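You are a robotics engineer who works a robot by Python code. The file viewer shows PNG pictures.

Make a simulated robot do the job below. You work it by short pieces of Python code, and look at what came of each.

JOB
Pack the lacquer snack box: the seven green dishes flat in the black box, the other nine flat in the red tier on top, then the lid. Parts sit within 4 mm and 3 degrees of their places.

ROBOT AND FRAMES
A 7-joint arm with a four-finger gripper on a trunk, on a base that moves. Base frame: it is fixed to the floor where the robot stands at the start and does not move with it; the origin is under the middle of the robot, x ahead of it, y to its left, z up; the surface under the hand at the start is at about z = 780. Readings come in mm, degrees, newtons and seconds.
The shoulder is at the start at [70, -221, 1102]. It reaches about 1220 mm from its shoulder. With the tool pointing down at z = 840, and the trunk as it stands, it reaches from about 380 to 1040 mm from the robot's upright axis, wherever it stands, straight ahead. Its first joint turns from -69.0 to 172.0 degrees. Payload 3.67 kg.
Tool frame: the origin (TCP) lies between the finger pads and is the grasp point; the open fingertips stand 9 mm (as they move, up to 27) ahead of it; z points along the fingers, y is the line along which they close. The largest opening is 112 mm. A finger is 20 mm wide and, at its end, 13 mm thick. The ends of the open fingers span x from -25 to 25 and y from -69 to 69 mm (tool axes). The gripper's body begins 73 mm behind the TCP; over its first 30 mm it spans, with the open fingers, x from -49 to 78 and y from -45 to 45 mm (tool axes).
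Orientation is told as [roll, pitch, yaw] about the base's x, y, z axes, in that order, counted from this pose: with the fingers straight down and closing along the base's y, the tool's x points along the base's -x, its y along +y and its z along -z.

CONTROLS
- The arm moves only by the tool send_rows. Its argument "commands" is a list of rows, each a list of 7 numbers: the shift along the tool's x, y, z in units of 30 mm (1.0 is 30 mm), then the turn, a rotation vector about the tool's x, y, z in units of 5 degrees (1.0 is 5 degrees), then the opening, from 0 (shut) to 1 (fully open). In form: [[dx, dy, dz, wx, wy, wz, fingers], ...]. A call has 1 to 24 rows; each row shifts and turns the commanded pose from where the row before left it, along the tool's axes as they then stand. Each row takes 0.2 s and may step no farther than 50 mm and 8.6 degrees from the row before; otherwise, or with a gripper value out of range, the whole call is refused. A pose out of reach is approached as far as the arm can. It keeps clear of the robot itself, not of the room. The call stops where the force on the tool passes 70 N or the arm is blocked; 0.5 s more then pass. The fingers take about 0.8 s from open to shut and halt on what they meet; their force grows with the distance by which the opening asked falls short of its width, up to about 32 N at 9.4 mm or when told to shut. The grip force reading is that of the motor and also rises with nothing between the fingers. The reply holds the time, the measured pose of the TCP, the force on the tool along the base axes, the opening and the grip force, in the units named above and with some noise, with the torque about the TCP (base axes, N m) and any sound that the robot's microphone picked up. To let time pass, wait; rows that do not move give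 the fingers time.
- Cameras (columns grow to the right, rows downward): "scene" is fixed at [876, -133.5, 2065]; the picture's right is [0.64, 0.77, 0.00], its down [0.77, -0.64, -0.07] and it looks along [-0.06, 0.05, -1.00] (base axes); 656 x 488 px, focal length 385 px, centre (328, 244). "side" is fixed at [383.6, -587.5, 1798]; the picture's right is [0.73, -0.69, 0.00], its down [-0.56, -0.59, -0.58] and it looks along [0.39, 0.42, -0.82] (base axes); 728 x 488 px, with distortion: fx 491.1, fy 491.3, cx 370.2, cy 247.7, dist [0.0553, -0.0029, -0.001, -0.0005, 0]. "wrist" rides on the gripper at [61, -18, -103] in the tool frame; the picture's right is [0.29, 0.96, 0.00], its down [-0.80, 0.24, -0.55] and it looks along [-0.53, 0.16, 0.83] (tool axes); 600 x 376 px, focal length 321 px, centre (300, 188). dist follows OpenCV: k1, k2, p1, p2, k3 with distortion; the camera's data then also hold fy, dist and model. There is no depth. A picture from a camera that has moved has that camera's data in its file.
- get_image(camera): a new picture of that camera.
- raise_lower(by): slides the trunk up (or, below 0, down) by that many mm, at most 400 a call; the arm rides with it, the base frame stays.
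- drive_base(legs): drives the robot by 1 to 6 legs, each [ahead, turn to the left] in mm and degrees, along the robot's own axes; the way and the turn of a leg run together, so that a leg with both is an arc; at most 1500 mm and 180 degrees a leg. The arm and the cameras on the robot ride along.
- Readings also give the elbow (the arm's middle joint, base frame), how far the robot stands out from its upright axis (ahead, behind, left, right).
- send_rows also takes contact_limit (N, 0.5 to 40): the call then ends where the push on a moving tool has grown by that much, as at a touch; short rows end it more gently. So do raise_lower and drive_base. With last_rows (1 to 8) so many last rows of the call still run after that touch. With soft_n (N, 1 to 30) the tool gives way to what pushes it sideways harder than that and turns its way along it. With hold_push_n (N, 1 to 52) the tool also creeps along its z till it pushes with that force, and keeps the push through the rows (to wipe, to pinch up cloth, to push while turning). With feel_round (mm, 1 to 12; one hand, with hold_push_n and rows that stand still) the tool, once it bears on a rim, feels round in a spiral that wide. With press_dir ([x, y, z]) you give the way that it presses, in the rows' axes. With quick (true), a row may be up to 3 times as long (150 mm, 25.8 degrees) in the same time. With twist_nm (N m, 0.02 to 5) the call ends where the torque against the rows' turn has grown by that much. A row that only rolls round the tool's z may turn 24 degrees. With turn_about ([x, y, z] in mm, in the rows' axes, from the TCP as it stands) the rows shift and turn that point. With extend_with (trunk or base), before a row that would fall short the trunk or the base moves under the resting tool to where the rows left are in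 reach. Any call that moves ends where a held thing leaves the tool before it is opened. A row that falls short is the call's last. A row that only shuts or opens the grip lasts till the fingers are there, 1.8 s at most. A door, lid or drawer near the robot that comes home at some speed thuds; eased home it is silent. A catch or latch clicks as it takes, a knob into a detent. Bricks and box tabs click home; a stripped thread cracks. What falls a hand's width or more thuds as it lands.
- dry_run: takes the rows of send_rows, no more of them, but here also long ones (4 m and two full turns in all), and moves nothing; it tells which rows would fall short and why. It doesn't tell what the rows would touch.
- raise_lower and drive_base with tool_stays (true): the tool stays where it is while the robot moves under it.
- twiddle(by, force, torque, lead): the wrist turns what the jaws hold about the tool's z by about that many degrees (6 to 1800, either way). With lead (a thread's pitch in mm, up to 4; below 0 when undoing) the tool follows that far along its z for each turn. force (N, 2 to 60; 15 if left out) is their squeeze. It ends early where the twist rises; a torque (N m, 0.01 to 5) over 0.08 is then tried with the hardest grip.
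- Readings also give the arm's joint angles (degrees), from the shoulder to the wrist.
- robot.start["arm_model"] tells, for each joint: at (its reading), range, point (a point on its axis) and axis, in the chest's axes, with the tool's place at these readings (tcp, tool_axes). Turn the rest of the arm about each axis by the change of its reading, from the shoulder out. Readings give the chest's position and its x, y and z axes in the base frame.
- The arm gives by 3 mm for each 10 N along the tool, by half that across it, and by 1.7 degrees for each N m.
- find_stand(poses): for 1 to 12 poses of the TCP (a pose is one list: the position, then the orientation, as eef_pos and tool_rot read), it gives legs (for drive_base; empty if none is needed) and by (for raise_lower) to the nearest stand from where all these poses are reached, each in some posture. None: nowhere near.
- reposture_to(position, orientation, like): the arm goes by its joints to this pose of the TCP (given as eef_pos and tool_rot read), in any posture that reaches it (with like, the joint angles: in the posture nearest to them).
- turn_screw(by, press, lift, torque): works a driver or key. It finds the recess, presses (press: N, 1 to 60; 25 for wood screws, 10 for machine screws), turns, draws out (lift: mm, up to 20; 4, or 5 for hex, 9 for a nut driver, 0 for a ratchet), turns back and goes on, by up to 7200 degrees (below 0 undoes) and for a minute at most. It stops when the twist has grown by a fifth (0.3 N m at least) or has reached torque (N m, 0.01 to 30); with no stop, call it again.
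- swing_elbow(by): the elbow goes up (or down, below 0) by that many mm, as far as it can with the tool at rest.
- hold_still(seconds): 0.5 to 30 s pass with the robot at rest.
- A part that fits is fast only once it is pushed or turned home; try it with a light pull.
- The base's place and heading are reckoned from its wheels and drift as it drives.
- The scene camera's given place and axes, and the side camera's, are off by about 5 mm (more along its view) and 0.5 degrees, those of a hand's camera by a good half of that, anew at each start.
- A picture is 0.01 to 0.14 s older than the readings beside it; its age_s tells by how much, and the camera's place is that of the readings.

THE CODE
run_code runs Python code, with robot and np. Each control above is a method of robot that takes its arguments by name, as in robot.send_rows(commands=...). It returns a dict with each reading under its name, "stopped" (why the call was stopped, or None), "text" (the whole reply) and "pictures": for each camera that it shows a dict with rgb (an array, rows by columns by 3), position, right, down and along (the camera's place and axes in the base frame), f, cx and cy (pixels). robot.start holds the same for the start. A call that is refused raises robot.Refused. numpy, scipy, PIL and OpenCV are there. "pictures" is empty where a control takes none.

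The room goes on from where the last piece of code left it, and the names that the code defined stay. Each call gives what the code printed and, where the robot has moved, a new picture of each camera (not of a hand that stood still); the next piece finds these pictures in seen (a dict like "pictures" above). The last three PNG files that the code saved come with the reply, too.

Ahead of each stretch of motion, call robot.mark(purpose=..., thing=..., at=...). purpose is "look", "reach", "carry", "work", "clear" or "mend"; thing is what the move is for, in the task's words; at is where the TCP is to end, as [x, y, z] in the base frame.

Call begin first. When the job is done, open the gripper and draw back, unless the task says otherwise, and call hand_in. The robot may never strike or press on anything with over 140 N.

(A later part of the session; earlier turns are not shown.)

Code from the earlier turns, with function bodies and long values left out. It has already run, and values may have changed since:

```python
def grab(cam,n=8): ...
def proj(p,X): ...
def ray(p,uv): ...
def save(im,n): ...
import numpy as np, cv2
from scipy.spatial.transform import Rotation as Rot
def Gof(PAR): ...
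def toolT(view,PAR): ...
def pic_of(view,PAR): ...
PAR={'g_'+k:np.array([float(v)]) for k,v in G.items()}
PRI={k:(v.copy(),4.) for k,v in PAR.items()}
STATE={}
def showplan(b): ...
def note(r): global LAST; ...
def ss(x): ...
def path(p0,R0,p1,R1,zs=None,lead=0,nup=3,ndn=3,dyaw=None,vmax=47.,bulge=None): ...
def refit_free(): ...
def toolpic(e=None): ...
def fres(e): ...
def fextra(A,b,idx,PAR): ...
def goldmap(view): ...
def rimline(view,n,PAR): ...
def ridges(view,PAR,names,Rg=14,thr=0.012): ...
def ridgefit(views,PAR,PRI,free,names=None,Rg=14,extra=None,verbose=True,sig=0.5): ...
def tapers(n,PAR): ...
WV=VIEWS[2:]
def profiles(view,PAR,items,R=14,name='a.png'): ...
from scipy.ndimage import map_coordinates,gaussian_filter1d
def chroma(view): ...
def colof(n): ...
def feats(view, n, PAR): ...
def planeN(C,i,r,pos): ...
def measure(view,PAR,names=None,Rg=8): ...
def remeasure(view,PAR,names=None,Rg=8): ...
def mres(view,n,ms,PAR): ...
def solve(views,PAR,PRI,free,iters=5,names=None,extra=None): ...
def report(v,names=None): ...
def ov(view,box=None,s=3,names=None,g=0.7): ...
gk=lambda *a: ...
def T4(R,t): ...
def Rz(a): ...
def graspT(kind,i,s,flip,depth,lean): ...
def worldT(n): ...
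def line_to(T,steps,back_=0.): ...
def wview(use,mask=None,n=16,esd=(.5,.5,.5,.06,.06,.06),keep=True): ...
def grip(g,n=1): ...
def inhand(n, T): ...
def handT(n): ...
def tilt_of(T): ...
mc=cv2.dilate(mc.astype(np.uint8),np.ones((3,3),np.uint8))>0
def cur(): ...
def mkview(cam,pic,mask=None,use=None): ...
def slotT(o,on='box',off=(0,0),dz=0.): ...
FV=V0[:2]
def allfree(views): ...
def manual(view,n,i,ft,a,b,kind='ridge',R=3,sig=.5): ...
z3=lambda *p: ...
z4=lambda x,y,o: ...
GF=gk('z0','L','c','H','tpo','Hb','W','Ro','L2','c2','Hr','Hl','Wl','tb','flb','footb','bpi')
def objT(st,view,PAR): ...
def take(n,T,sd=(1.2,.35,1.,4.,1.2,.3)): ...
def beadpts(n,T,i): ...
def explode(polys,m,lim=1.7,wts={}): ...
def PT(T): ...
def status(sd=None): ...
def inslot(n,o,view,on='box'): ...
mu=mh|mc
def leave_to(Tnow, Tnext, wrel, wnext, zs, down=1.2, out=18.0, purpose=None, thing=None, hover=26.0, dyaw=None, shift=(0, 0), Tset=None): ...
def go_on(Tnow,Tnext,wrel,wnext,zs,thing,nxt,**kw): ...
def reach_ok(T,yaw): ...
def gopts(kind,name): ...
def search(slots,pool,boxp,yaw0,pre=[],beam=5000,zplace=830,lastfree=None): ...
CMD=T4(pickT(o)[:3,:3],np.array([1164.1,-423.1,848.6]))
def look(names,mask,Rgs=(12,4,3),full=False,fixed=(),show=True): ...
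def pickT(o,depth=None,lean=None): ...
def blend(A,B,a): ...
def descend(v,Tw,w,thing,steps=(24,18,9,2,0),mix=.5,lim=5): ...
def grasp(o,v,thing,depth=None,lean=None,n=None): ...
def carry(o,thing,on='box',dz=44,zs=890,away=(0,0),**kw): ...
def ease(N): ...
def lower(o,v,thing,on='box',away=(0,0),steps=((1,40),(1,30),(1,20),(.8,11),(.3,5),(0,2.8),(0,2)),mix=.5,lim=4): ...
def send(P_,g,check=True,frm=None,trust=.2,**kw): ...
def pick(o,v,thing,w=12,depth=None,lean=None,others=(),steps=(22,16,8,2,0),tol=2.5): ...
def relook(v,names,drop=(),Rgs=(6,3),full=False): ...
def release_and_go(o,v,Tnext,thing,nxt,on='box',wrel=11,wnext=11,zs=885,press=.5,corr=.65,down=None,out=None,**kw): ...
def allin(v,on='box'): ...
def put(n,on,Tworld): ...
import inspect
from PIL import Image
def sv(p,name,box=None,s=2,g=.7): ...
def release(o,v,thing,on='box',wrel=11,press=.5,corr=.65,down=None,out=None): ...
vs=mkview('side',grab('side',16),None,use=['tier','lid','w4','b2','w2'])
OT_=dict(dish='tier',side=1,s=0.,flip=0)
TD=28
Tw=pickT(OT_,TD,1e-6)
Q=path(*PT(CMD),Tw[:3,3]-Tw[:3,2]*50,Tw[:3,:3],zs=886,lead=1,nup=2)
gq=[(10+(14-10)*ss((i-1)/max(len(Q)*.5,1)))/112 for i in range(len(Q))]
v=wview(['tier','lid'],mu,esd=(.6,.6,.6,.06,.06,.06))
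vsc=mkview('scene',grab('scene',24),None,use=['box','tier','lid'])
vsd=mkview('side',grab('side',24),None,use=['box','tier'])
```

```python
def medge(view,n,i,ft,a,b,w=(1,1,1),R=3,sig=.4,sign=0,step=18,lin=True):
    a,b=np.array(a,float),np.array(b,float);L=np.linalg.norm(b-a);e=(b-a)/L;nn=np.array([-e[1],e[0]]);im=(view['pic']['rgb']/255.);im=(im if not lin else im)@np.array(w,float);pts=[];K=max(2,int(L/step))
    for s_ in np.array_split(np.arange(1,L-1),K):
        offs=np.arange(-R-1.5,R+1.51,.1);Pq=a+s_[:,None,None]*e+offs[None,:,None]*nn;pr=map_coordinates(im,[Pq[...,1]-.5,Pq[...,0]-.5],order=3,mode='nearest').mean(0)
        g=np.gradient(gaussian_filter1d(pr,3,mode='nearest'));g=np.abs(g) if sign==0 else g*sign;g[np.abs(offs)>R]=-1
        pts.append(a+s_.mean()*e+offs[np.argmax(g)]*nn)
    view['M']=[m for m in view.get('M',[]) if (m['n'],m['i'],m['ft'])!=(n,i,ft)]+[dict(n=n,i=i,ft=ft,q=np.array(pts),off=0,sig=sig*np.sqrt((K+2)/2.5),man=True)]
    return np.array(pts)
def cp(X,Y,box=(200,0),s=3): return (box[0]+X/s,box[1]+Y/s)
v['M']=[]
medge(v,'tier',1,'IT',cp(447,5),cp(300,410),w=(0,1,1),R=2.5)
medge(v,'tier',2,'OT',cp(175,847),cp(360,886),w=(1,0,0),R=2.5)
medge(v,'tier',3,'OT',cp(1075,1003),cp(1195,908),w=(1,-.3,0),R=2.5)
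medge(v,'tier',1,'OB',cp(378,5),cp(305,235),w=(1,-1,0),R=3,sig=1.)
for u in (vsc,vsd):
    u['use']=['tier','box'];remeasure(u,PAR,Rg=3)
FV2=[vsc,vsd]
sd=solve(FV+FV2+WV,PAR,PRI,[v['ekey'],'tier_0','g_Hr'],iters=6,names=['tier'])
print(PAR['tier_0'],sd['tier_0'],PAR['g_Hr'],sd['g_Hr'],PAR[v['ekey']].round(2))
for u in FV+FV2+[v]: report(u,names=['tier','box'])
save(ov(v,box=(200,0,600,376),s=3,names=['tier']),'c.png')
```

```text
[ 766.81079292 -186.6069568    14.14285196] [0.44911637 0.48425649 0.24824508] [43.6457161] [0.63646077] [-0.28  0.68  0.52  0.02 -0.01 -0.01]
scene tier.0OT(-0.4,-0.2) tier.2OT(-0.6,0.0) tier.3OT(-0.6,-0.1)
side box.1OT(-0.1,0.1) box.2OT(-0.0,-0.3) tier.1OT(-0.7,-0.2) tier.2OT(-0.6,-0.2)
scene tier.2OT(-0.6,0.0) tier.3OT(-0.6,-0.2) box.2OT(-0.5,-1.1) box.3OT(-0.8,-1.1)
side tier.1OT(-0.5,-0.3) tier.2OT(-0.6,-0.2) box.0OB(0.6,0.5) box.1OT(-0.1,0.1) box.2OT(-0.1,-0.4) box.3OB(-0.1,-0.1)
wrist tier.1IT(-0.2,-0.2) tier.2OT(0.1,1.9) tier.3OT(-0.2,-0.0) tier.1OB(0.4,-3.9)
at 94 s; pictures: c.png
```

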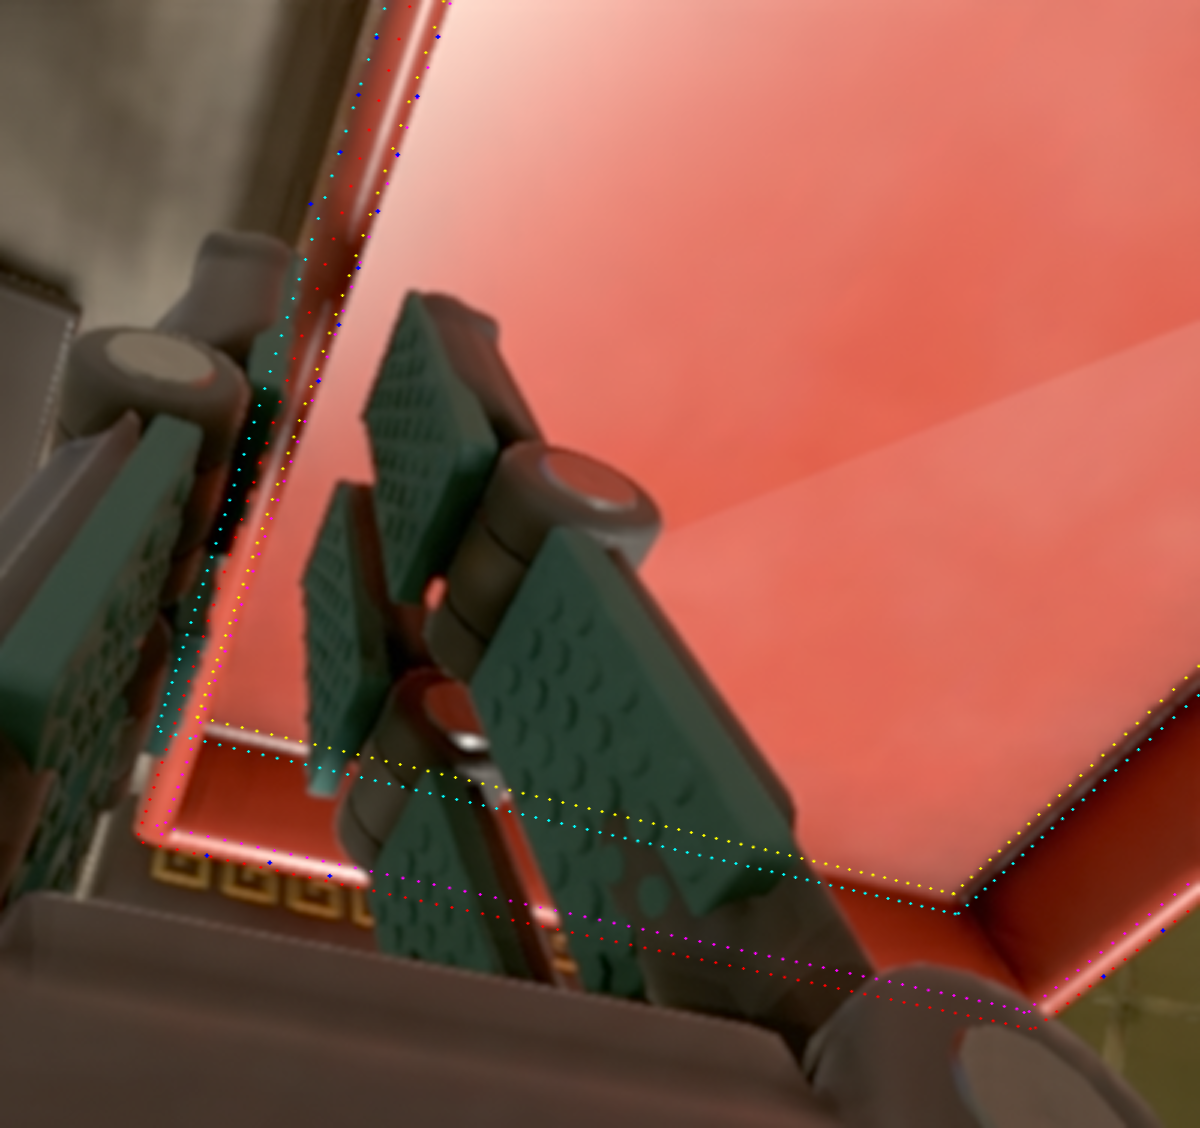

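```python
def rayW(view,q):
    p=pic_of(view,PAR);d=ray(p,np.array([q],float))[0] if True else None
    return np.array(p['position']),d
def hit(view,n,q,axis,val):
    o_,d=rayW(view,q);T=T4(*objT(view['state'][n],view,PAR));Ti=np.linalg.inv(T);o2=Ti[:3,:3]@o_+Ti[:3,3];d2=Ti[:3,:3]@d
    return o2+d2*(val-o2[axis])/d2[axis]
G=Gof(PAR);wi=G['W']/2-G['tb']
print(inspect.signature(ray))
for q in [(260,733),(260,741),(260,748)]: print('left',hit(v,'tier',cp(*q),1,wi).round(1))
for q in [(1080,772),(1085,782),(1090,792)]: print('near',hit(v,'tier',cp(*q),0,-wi).round(1))
sv(v['pic'],'a.png',box=(480,200,600,350),s=8,g=.6);sv(v['pic'],'b.png',box=(230,220,350,320),s=9,g=.6)
```

```text
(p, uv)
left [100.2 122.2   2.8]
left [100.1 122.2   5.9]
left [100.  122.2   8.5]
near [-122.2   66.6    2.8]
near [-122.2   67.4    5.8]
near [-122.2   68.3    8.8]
at 94 s; pictures: a.png, b.png
```

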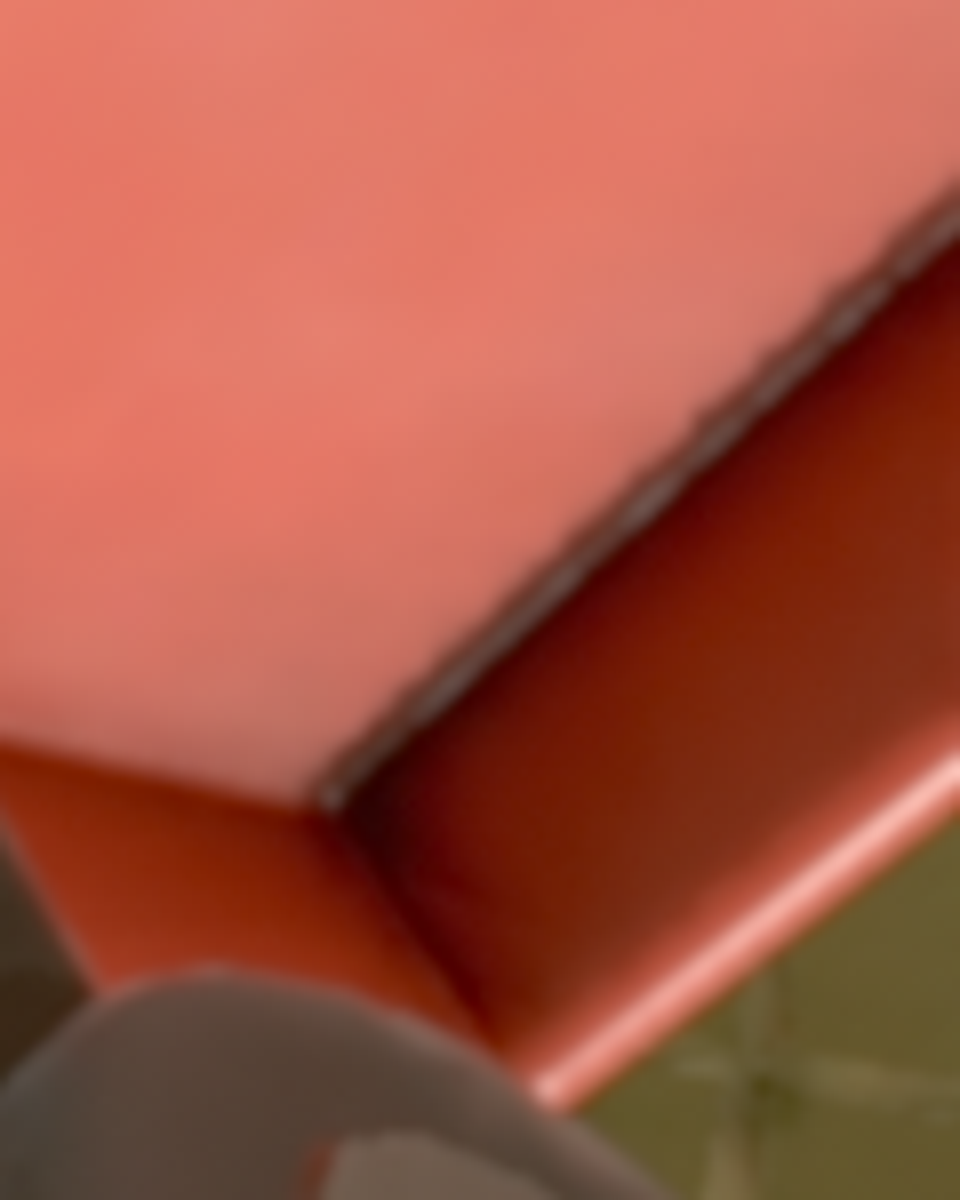

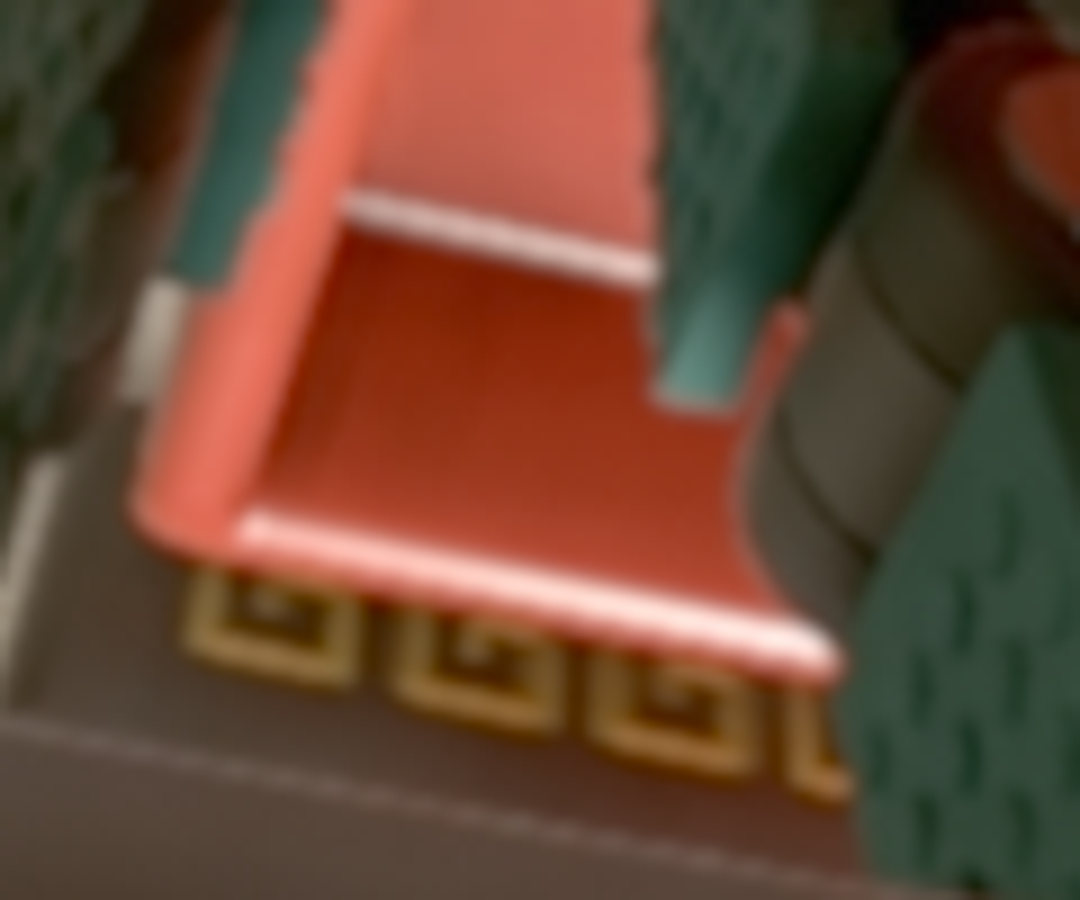

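```python
TD=29
Tw=pickT(OT_,TD,1e-6)
r=descend(v,Tw,14,'red tier',steps=(40,31,22,12,3,0))
v2=wview(['tier'],mu,esd=(.6,.6,.6,.06,.06,.06));v2['M']=[]
save(ov(v2,box=(200,0,600,376),s=3,names=['tier']),'c.png')
```

```text
t 96.5 stop None eef [888.2, -156.9, 824.5] [-0.2, 0.4, 104.1] | via cam [ 887.1 -158.7  824.4] [ -0.23   0.18 104.1 ] | F [0.5, 1.0, 0.8] T [0.01, -0.03, 0.0] w 13.9 g 0.1 J [128.1, 49.7, 32.3, 112.8, -76.3, -57.6, -44.3]
   err [ 0.2 -0.3  0.4] [-0.03 -0.22 -0.01] elbow uv [ 526. -622.] 1293.7
at 97 s; pictures: scene, wrist, side, c.png
```

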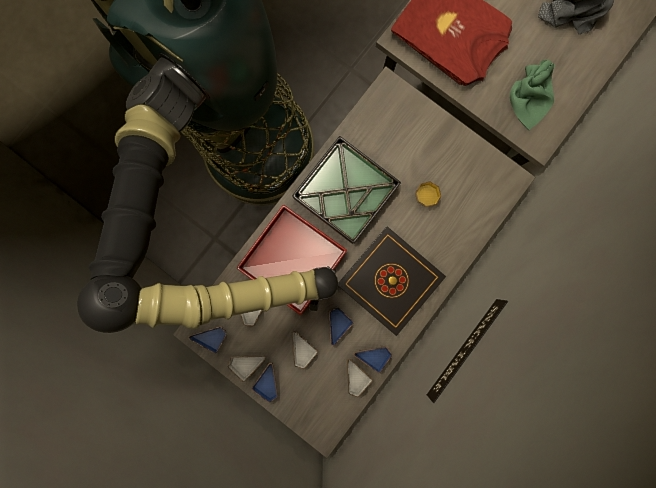

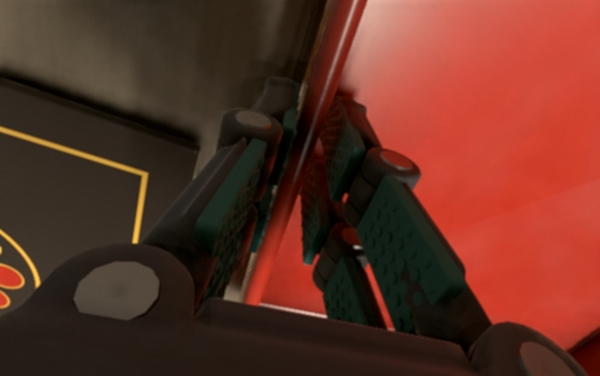

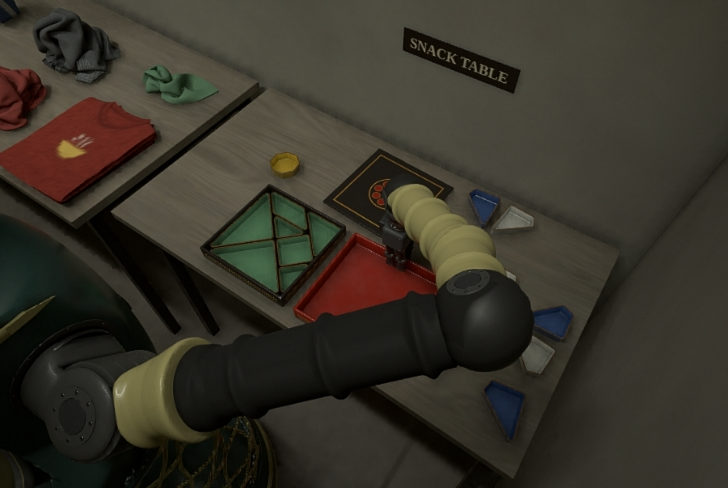

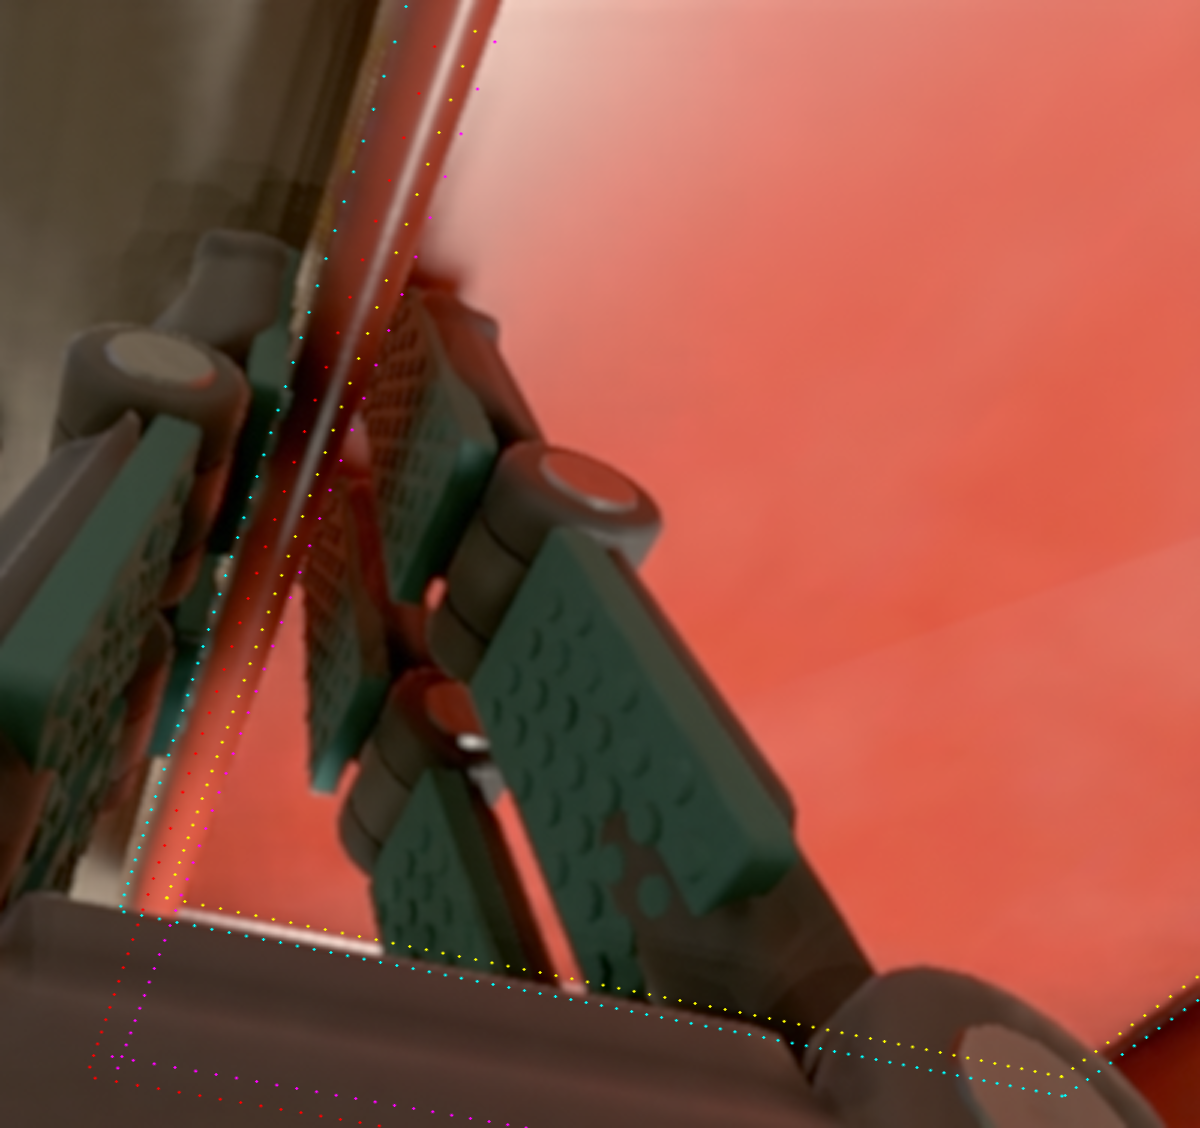

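```python
medge(v2,'tier',1,'IT',cp(500,5),cp(430,215),w=(0,1,1),R=2.5)
medge(v2,'tier',1,'IT',cp(295,605),cp(185,900),w=(0,1,1),R=2.5) if False else None
sd=solve(FV+FV2+WV,PAR,PRI,[v['ekey'],v2['ekey'],'tier_0'],iters=4,names=['tier']);report(v2)
D=np.linalg.inv(T4(*toolT(v2,PAR)))@pickT(OT_,TD,1e-6);print('left over',D[:3,3].round(2),np.degrees(Rot.from_matrix(D[:3,:3]).as_rotvec()).round(2))
F0=robot.send_rows(commands=[[0,0,0,0,0,0,0.]]*3);note(F0)
vg=wview(['tier'],mc,keep=False);vg['M']=[]
Tg0=T4(*toolT(vg,PAR));Ttab=worldT('tier')
if 3<F0['width']<8:
    p,R=PT(CMD)
    robot.mark(purpose='carry',thing='red tier',at=[826.,121.,862.])
    r=send([(p+[0,0,z],R) for z in (2,6,12,17,20,20,20)],0.)
    print(r['text'])
    vl=wview(['tier'],mc,keep=False);vl['M']=[]
    sv(vg['pic'],'a.png',s=2);sv(vl['pic'],'b.png',s=2)
```

```text
wrist tier.1IT(-0.2,0.1)
left over [-1.64 -1.11  0.62] [-0.23 -0.18 -0.11]
t 97.5 stop None eef [887.9, -156.6, 824.5] [-0.3, 0.2, 104.2] | via cam [ 886.8 -158.5  824.5] [ -0.28   0.15 104.29] | F [1.1, -0.1, 1.2] T [0.34, 0.03, 0.21] w 8.0 g 31.7 J [128.1, 49.7, 32.3, 112.9, -76.3, -57.5, -44.4]
   > mean force: [0.92, 0.18, 0.43]
at 98 s; pictures: scene, wrist, side
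```

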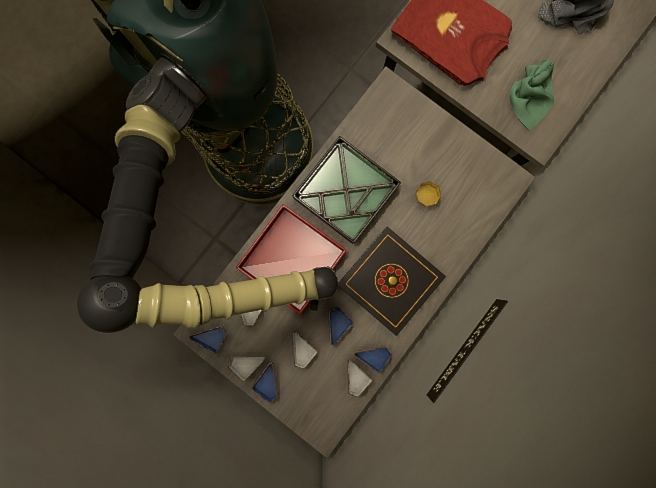

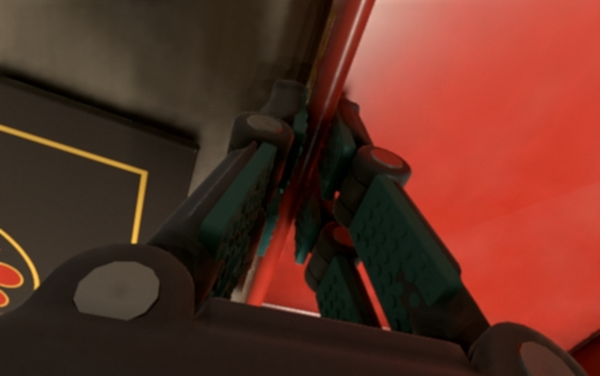

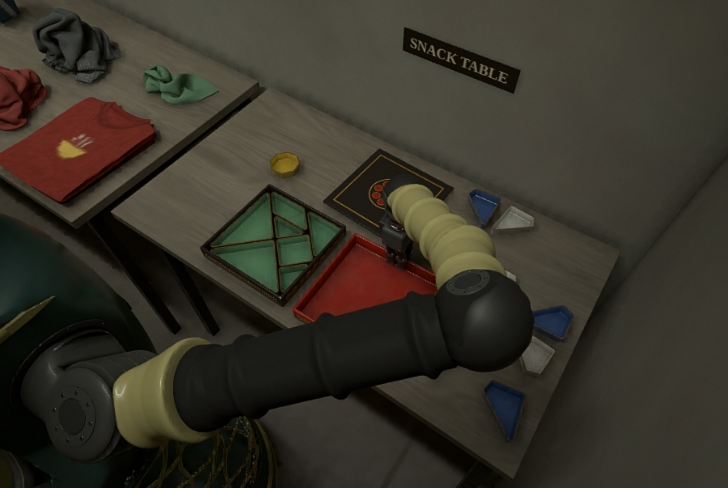

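```python
sv(v2['pic'],'a.png',box=(220,0,420,320),s=4,g=.5);sv(vg['pic'],'b.png',box=(220,0,420,320),s=4,g=.5)
a=np.array(Image.open('a.png'));b=np.array(Image.open('b.png'));Image.fromarray(np.hstack([a,b])).save('a.png')
sv(WV[21]['pic'],'b.png',box=(440,0,600,270),s=5,g=.6)
print(F0['text'])
```

```text
time: 97.5
eef_pos: [887.9, -156.6, 824.5]
tool_rot: [-0.3, 0.2, 104.2]
force: [1.1, -0.1, 1.2]
mean force: [0.92, 0.18, 0.43]
torque: [0.34, 0.03, 0.21]
width: 8.0
grip_force: 31.7
joint angles: [128.1, 49.7, 32.3, 112.9, -76.3, -57.5, -44.4]
elbow: [647.7, -493.5, 1293.7]
joints allow a turn about the tool's z of: [320.0, -130.0]
trunk travel left (down, up): [-551.0, 289.0]
robot x, y, heading: [158.9, 21.4, 12.8]
stands out: [740.0, 280.0, 300.0, 705.0]
chest position: [158.1, 15.2, 1104.5]
chest axes: [[0.9749, 0.2224, -0.0003], [-0.2224, 0.9749, 0.0006], [0.0004, -0.0005, 1.0]]
at 98 s; pictures: a.png, b.png
```

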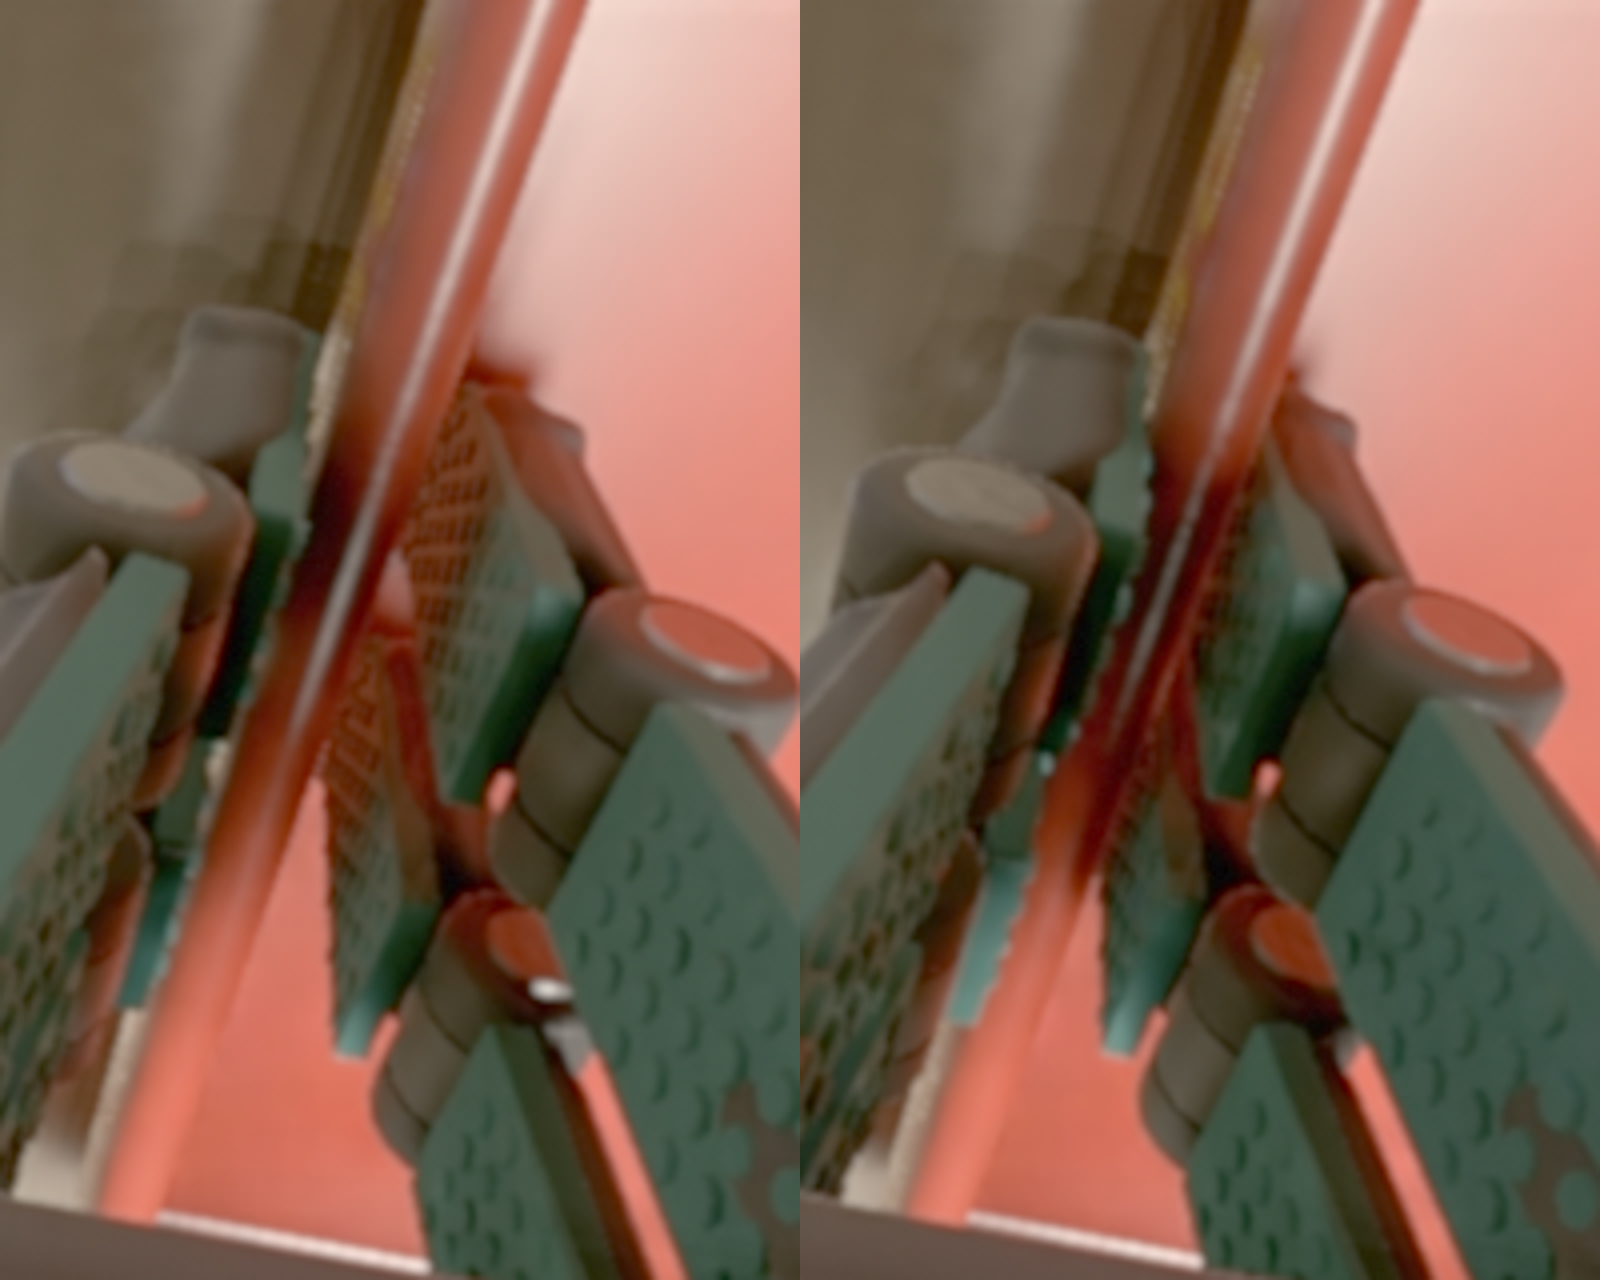

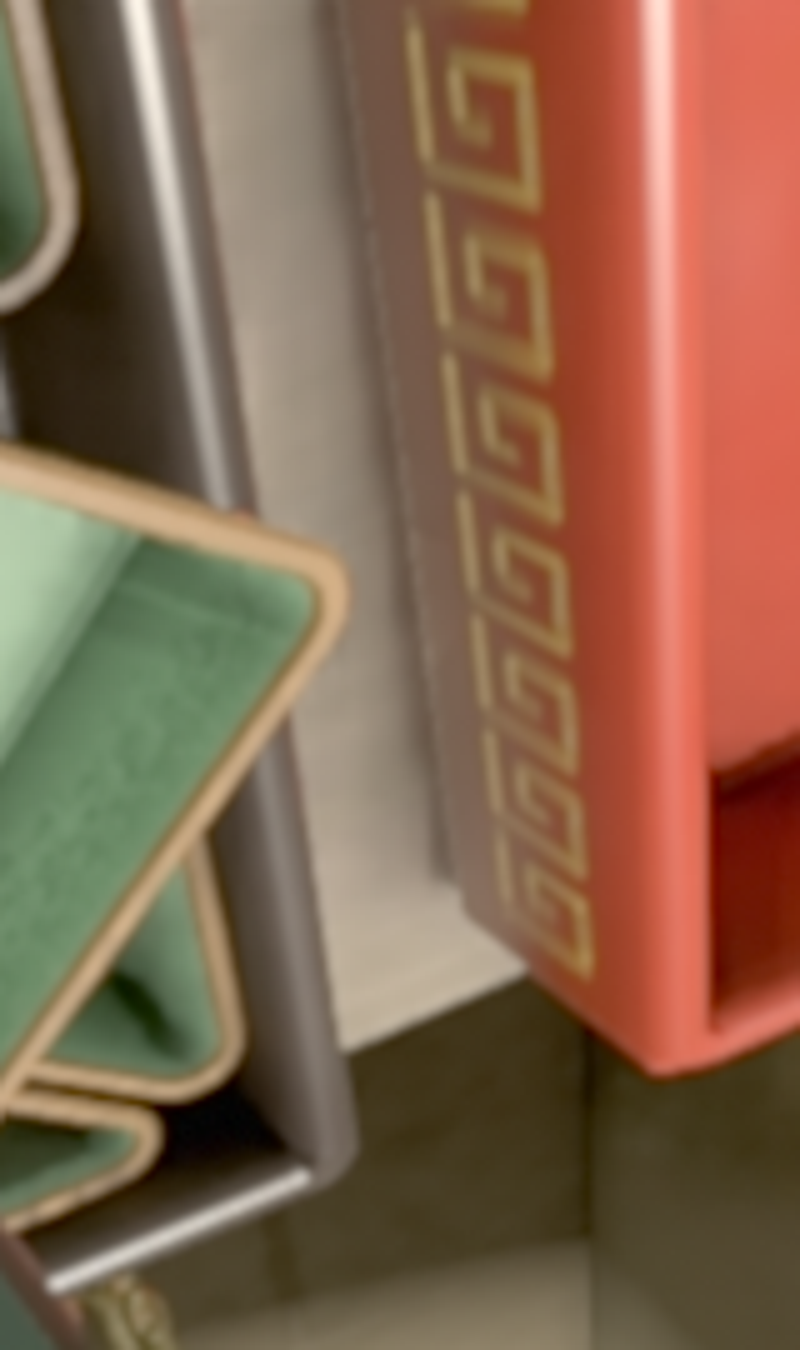

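```python
import copy
from collections import Counter
print(Counter((m['i'],m['ft']) for u in FV+FV2+WV for m in u.get('M',[]) if m['n']=='box'))
print({k:PRI[k] for k in ['g_W','g_tb','g_Hb','g_Hr','g_rb','g_footb','g_flv','g_foot','g_flb','g_flr'] if k in PRI}, GF)
def filt(views,bad=('HI','HO','HB')):
    out=[]
    for u in views:
        w=dict(u);w['M']=[m for m in u.get('M',[]) if not(m['n'] in('box','tier') and m['ft'] in bad)];out.append(w)
    return out
# outer bottom edge of the tier's far wall in the close view, and left wall in view 21
medge(v2,'tier',1,'OB',(220+428/4,5/4),(220+335/4,310/4),w=(1,1,1),R=2.5,sig=.6)
w21=WV[21]
medge(w21,'tier',2,'IT',(440+702/5,20/5),(440+712/5,1000/5),w=(1,0,0),R=2,sig=.5) if False else None
medge(w21,'tier',2,'IT',(440+709/5,790/5),(440+712/5,1010/5),w=(1,1,1),R=2,sig=.5)
medge(w21,'tier',2,'OB',(440+345/5,20/5),(440+455/5,850/5),w=(1,-1,0),R=2.5,sig=.8,step=50)
medge(w21,'tier',3,'OT',(440+680/5,1075/5),(440+795/5,1035/5),w=(1,0,0),R=2,sig=.6)
for rb in (1.5,2.5,3.5):
    P2=copy.deepcopy(PAR);R2_=copy.deepcopy(PRI);P2['g_tb'][:]=8;P2['g_rb'][:]=rb
    R2_['g_W']=(np.array([258.]),np.array([5.]));R2_['g_Hb']=(np.array([41.]),np.array([3.]));R2_['g_Hr']=(np.array([44.]),np.array([3.]))
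    VV=filt(FV+FV2+WV)
    sd=solve(VV,P2,R2_,['g_W','g_Hb','g_Hr','box_0','tier_0',v['ekey'],v2['ekey']],iters=6,names=['box','tier'])
    print(rb,{k:(P2[k].round(2).tolist(),sd[k].round(2).tolist()) for k in ['g_W','g_Hb','g_Hr','box_0','tier_0']})
    P1=PAR;PAR=P2
    for u in [VV[len(FV)+2+21],VV[-2],VV[-1]]: report(u,names=['tier','box'])
    PAR=P1
```

```text
Counter({(1, 'OT'): 10, (2, 'OT'): 9, (1, 'HI'): 8, (2, 'HI'): 6, (3, 'HI'): 6, (1, 'HB'): 5, (0, 'OT'): 5, (3, 'OT'): 3, (2, 'OB'): 3, (0, 'HI'): 3, (3, 'OB'): 2, (2, 'HO'): 2, (0, 'OB'): 1, (3, 'HO'): 1, (3, 'IB'): 1})
{'g_W': (array([252.]), 5.0), 'g_tb': (array([6.]), 2.0), 'g_Hb': (array([40.]), 5.0), 'g_Hr': (array([40.75506874]), 5.0), 'g_rb': (array([1.5]), 0.5), 'g_footb': (array([1.]), 3.0), 'g_flv': (array([0.]), 3.0), 'g_foot': (array([4.]), 2.0), 'g_flb': (array([8.7]), 0.8), 'g_flr': (array([9.]), 3.0)} ['g_z0', 'g_L', 'g_c', 'g_H', 'g_tpo', 'g_Hb', 'g_W', 'g_Ro', 'g_L2', 'g_c2', 'g_Hr', 'g_Hl', 'g_Wl', 'g_tb', 'g_flb', 'g_footb', 'g_bpi', 'g_flv']
1.5 {'g_W': ([255.13], [0.15]), 'g_Hb': ([40.8], [0.09]), 'g_Hr': ([43.08], [0.44]), 'box_0': ([705.47, 95.5, 12.57], [0.05, 0.06, 0.03]), 'tier_0': ([768.62, -186.33, 14.75], [0.38, 0.34, 0.22])}
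wrist box.0OT(-0.2,-0.3) box.2OT(0.3,0.1) tier.2IT(-0.1,-0.2) tier.2OB(3.1,2.0) tier.3OT(-2.2,-2.6)
wrist tier.1IT(0.1,-1.0) tier.2OT(1.0,2.4) tier.3OT(-0.6,-0.7) tier.1OB(5.9,0.5)
wrist tier.1IT(-0.1,-0.2) tier.1OB(0.4,0.3)
2.5 {'g_W': ([255.35], [0.15]), 'g_Hb': ([41.25], [0.09]), 'g_Hr': ([43.74], [0.43]), 'box_0': ([705.5, 95.46, 12.58], [0.05, 0.06, 0.03]), 'tier_0': ([768.51, -186.49, 14.72], [0.38, 0.34, 0.22])}
wrist box.0OT(-0.2,-0.4) box.2OT(0.3,0.0) tier.2IT(-0.1,-0.2) tier.2OB(3.1,2.0) tier.3OT(-1.7,-2.1)
wrist tier.1IT(0.2,-1.0) tier.2OT(0.8,2.3) tier.3OT(-0.4,-0.5) tier.1OB(5.8,0.5)
wrist tier.1IT(-0.1,-0.2) tier.1OB(0.3,0.3)
3.5 {'g_W': ([255.57], [0.16]), 'g_Hb': ([41.71], [0.09]), 'g_Hr': ([44.39], [0.42]), 'box_0': ([705.53, 95.43, 12.59], [0.05, 0.06, 0.04]), 'tier_0': ([768.4, -186.65, 14.7], [0.37, 0.33, 0.21])}
wrist box.0OT(-0.2,-0.4) box.2OT(0.3,0.0) tier.2IT(-0.1,-0.1) tier.2OB(3.1,2.1) tier.3OT(-1.3,-1.7)
wrist tier.1IT(0.2,-0.9) tier.2OT(0.7,2.2) tier.3OT(-0.3,-0.3) tier.1OB(5.7,0.4)
wrist tier.1IT(-0.1,-0.2) tier.1OB(0.2,0.2)
at 98 s; pictures: none, as the robot has not moved
```

```python
import cv2
def rectv(view,T,x0,x1,y0,y1,z,s=8,g=.5,gain=1.,P=None,grid=5):
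    p=pic_of(view,PAR if P is None else P);xs=np.arange(x0,x1,1/s)+.5/s;ys=np.arange(y1,y0,-1/s)-.5/s;X,Y=np.meshgrid(xs,ys)
    W_=np.stack([X,Y,X*0+z],-1).reshape(-1,3)@T[:3,:3].T+T[:3,3];q=proj(p,W_)
    im=np.stack([map_coordinates(view['pic']['rgb'][...,c],[q[:,1]-.5,q[:,0]-.5],order=3,cval=0).reshape(X.shape) for c in range(3)],-1)
    im=(np.clip(im*gain/255,0,1)**g*255).astype(np.uint8).copy()
    for x in np.arange(np.ceil(x0/grid)*grid,x1,grid):
        c=int((x-x0)*s);cv2.line(im,(c,0),(c,12),(0,255,255),1);cv2.line(im,(c,im.shape[0]-12),(c,im.shape[0]),(0,255,255),1);cv2.putText(im,'%g'%x,(c-12,24),0,.35,(0,255,255))
    for y in np.arange(np.ceil(y0/grid)*grid,y1,grid):
        c=int((y1-y)*s);cv2.line(im,(0,c),(10,c),(0,255,255),1);cv2.putText(im,'%g'%y,(12,c+4),0,.35,(0,255,255))
    return im
B=worldT('box')
ims=[rectv(WV[k],B,110,140,-50,40,41,s=10,gain=1.5) for k in (31,30,29,26,25)]
Image.fromarray(np.hstack(ims)).save('a.png')
for k in (31,30,29,26,25): print(k,(np.linalg.inv(B)@np.r_[pic_of(WV[k],PAR)['position'],1]).round(1))
Tt=worldT('tier')
ims=[rectv(u,Tt,110,140,-75,15,44,s=10) for u in (v,v2,vg)]
Image.fromarray(np.hstack(ims)).save('b.png')
for u in (v,v2,vg): print((np.linalg.inv(Tt)@np.r_[pic_of(u,PAR)['position'],1]).round(1))
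```

```text
31 [ 59.6 -44.1 178.9   1. ]
30 [ 61.5 -42.  164.4   1. ]
29 [ 63.8 -42.6 196.5   1. ]
26 [ 94.2 -59.6 144.5   1. ]
25 [ 93.5 -59.4 183.7   1. ]
[143.8 -56.1 195.5   1. ]
[140.6 -60.5 143.7   1. ]
[140.8 -60.2 143.6   1. ]
at 98 s; pictures: a.png, b.png
```

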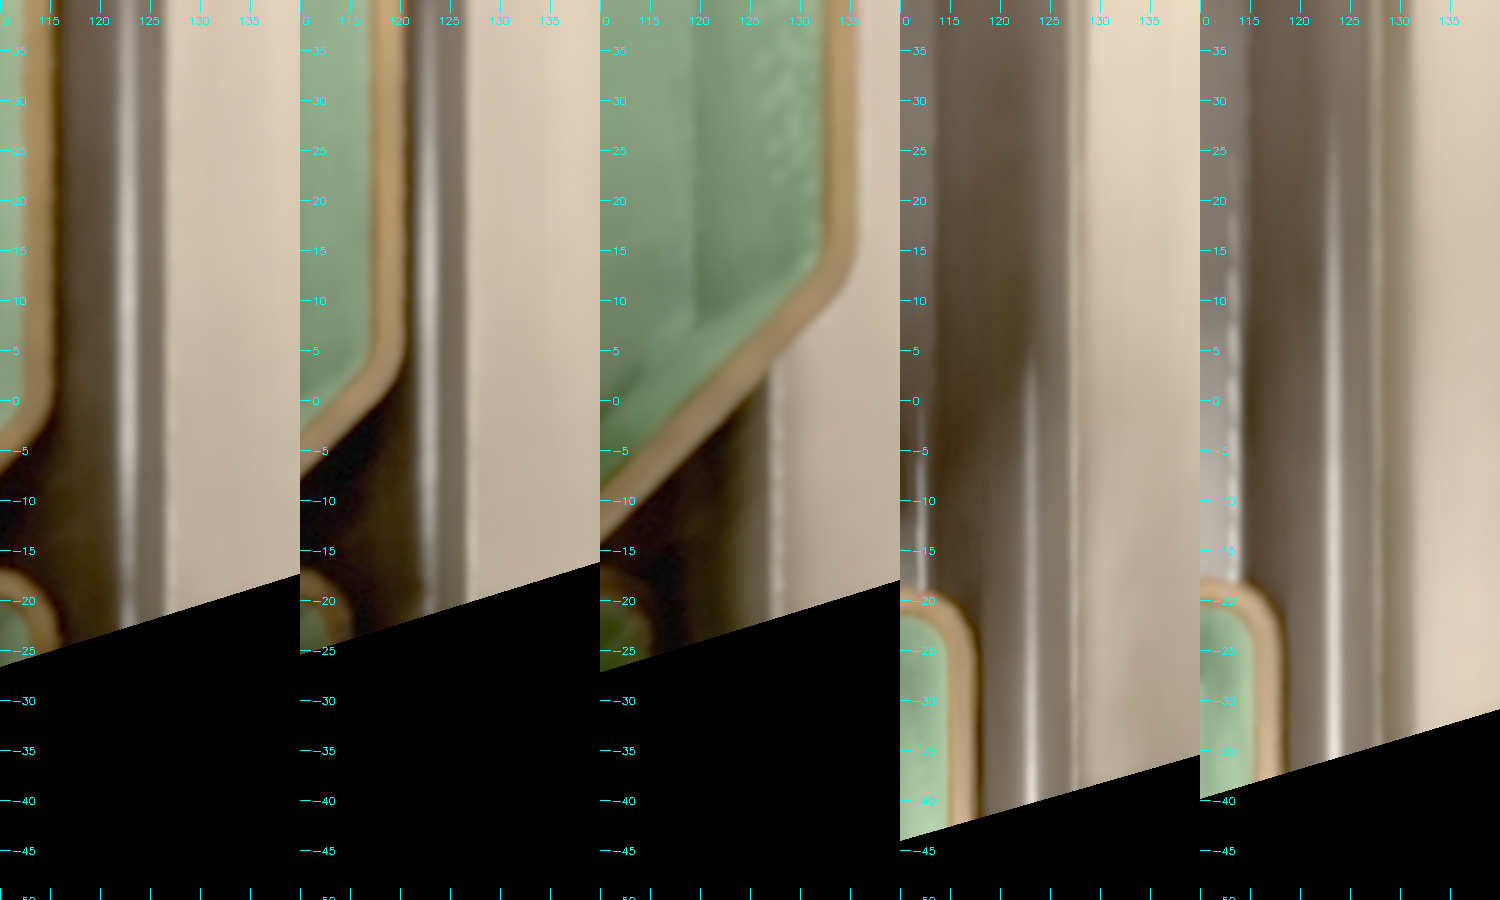

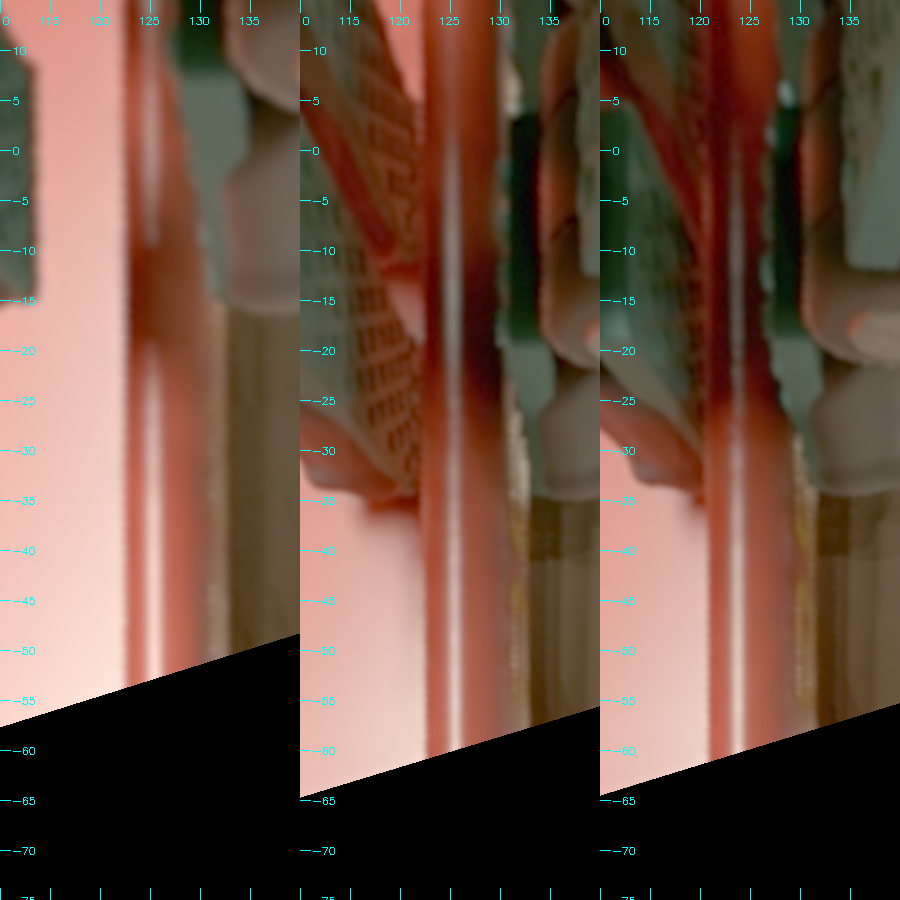

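```python
for u in FV+FV2+WV: u['M']=[m for m in u.get('M',[]) if not(m['n'] in('box','tier') and m['ft'] in('HI','HO','HB','IB'))]
v['M']=[m for m in v['M'] if m['ft']!='OB']
for k,x,s_ in [('g_tb',7.3,.3),('g_rb',2.5,.3),('g_W',255.6,1.),('g_Hb',41.3,1.),('g_Hr',43.8,1.5),('g_flr',10.5,2),('g_foot',3,1.5)]: PAR[k][:]=x;PRI[k]=(np.array([float(x)]),s_)
sd=solve(FV+FV2+WV,PAR,PRI,['g_W','g_Hb','g_Hr','g_footb','box_0','tier_0',v['ekey'],v2['ekey']],iters=6,names=['box','tier'])
print({k:(PAR[k].round(2).tolist(),sd[k].round(2).tolist()) for k in ['g_W','g_Hb','g_Hr','g_footb','box_0','tier_0']})
report(v);report(v2)
Tpre=np.linalg.inv(T4(*toolT(v2,PAR)))@worldT('tier');print('tier in tool before grip',Tpre.round(3))
k=take('tier',Tpre,sd=(.4,3,.3,.15,.15,1.));vg['state']['tier']=STATE['tier']
medge(vg,'tier',1,'IT',(220+620/4,5/4),(220+505/4,310/4),w=(0,1,1),R=2.5)
a_=vg['M'][-1]['q']
medge(vg,'tier',1,'IT',(220+292/4,890/4),(220+170/4,1200/4),w=(0,1,1),R=2,sig=.6) if False else None
medge(vg,'tier',1,'OB',(220+452/4,5/4),(220+355/4,310/4),w=(1,1,1),R=2.5,sig=.6)
sd=solve([vg],PAR,PRI,[k],iters=5,names=['tier']);print(PAR[k].round(2),sd[k].round(2));report(vg);print(handT('tier').round(3))
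p,R=PT(CMD)
robot.mark(purpose='carry',thing='red tier',at=[826.,122.,862.])
r=send([(p+[0,0,z],R) for z in (2,6,12,17,20,20,20)],0.)
print(r['text'])
vl=wview(['tier'],mc,keep=False);vl['M']=[]
save(ov(vg,s=2,names=['tier']),'a.png');save(ov(vl,s=2,names=['tier']),'b.png')
```

```text
{'g_W': ([255.45], [0.18]), 'g_Hb': ([41.2], [0.1]), 'g_Hr': ([44.6], [0.39]), 'g_footb': ([0.33], [0.33]), 'box_0': ([705.47, 95.5, 12.58], [0.06, 0.06, 0.04]), 'tier_0': ([768.11, -186.93, 14.52], [0.35, 0.33, 0.21])}
wrist tier.1IT(0.1,-0.6) tier.2OT(0.5,2.1) tier.3OT(-0.2,-0.1)
wrist tier.1IT(-0.0,0.1) tier.1OB(-0.6,-0.5)
tier in tool before grip [[ -0.007  -1.      0.003  -1.022]
 [ -1.      0.007  -0.004 122.295]
 [  0.004  -0.003  -1.     41.747]
 [  0.      0.      0.      1.   ]]
[ 0.    1.7  -0.01  0.01  0.    0.36] [0.4  0.47 0.3  0.14 0.15 0.55]
wrist tier.1IT(0.1,-0.0) tier.1OB(-0.1,-0.1)
[[ -0.001  -1.      0.003  -1.79 ]
 [ -1.      0.001  -0.004 123.98 ]
 [  0.004  -0.003  -1.     41.762]
 [  0.      0.      0.      1.   ]]
t 99.4 stop None eef [888.3, -155.3, 844.3] [-0.3, 0.1, 104.1] | via cam [ 887.3 -156.4  846. ] [ -0.22   0.17 104.08] | F [0.2, 1.3, -3.8] T [0.13, -0.5, -0.04] w 8.0 g 31.9 J [130.0, 49.8, 32.4, 113.0, -74.8, -58.8, -45.0]
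   > mean force: [-0.23, 0.27, -3.94]
   err [0.3 1.7 1. ] [-0.02 -0.16 -0.02] elbow uv [ 519. -621.] 1307.7
time: 99.4
eef_pos: [888.3, -155.3, 844.3]
tool_rot: [-0.3, 0.1, 104.1]
force: [0.2, 1.3, -3.8]
mean force: [-0.23, 0.27, -3.94]
torque: [0.13, -0.5, -0.04]
width: 8.0
grip_force: 31.9
joint angles: [130.0, 49.8, 32.4, 113.0, -74.8, -58.8, -45.0]
elbow: [640.7, -493.7, 1307.7]
joints allow a turn about the tool's z of: [310.0, -130.0]
trunk travel left (down, up): [-551.0, 289.0]
robot x, y, heading: [158.9, 21.4, 12.8]
stands out: [740.0, 280.0, 300.0, 706.0]
chest position: [158.4, 15.1, 1104.5]
chest axes: [[0.975, 0.2224, -0.0005], [-0.2224, 0.975, 0.0007], [0.0007, -0.0006, 1.0]]
at 99 s; pictures: scene, wrist, side, a.png, b.png
```

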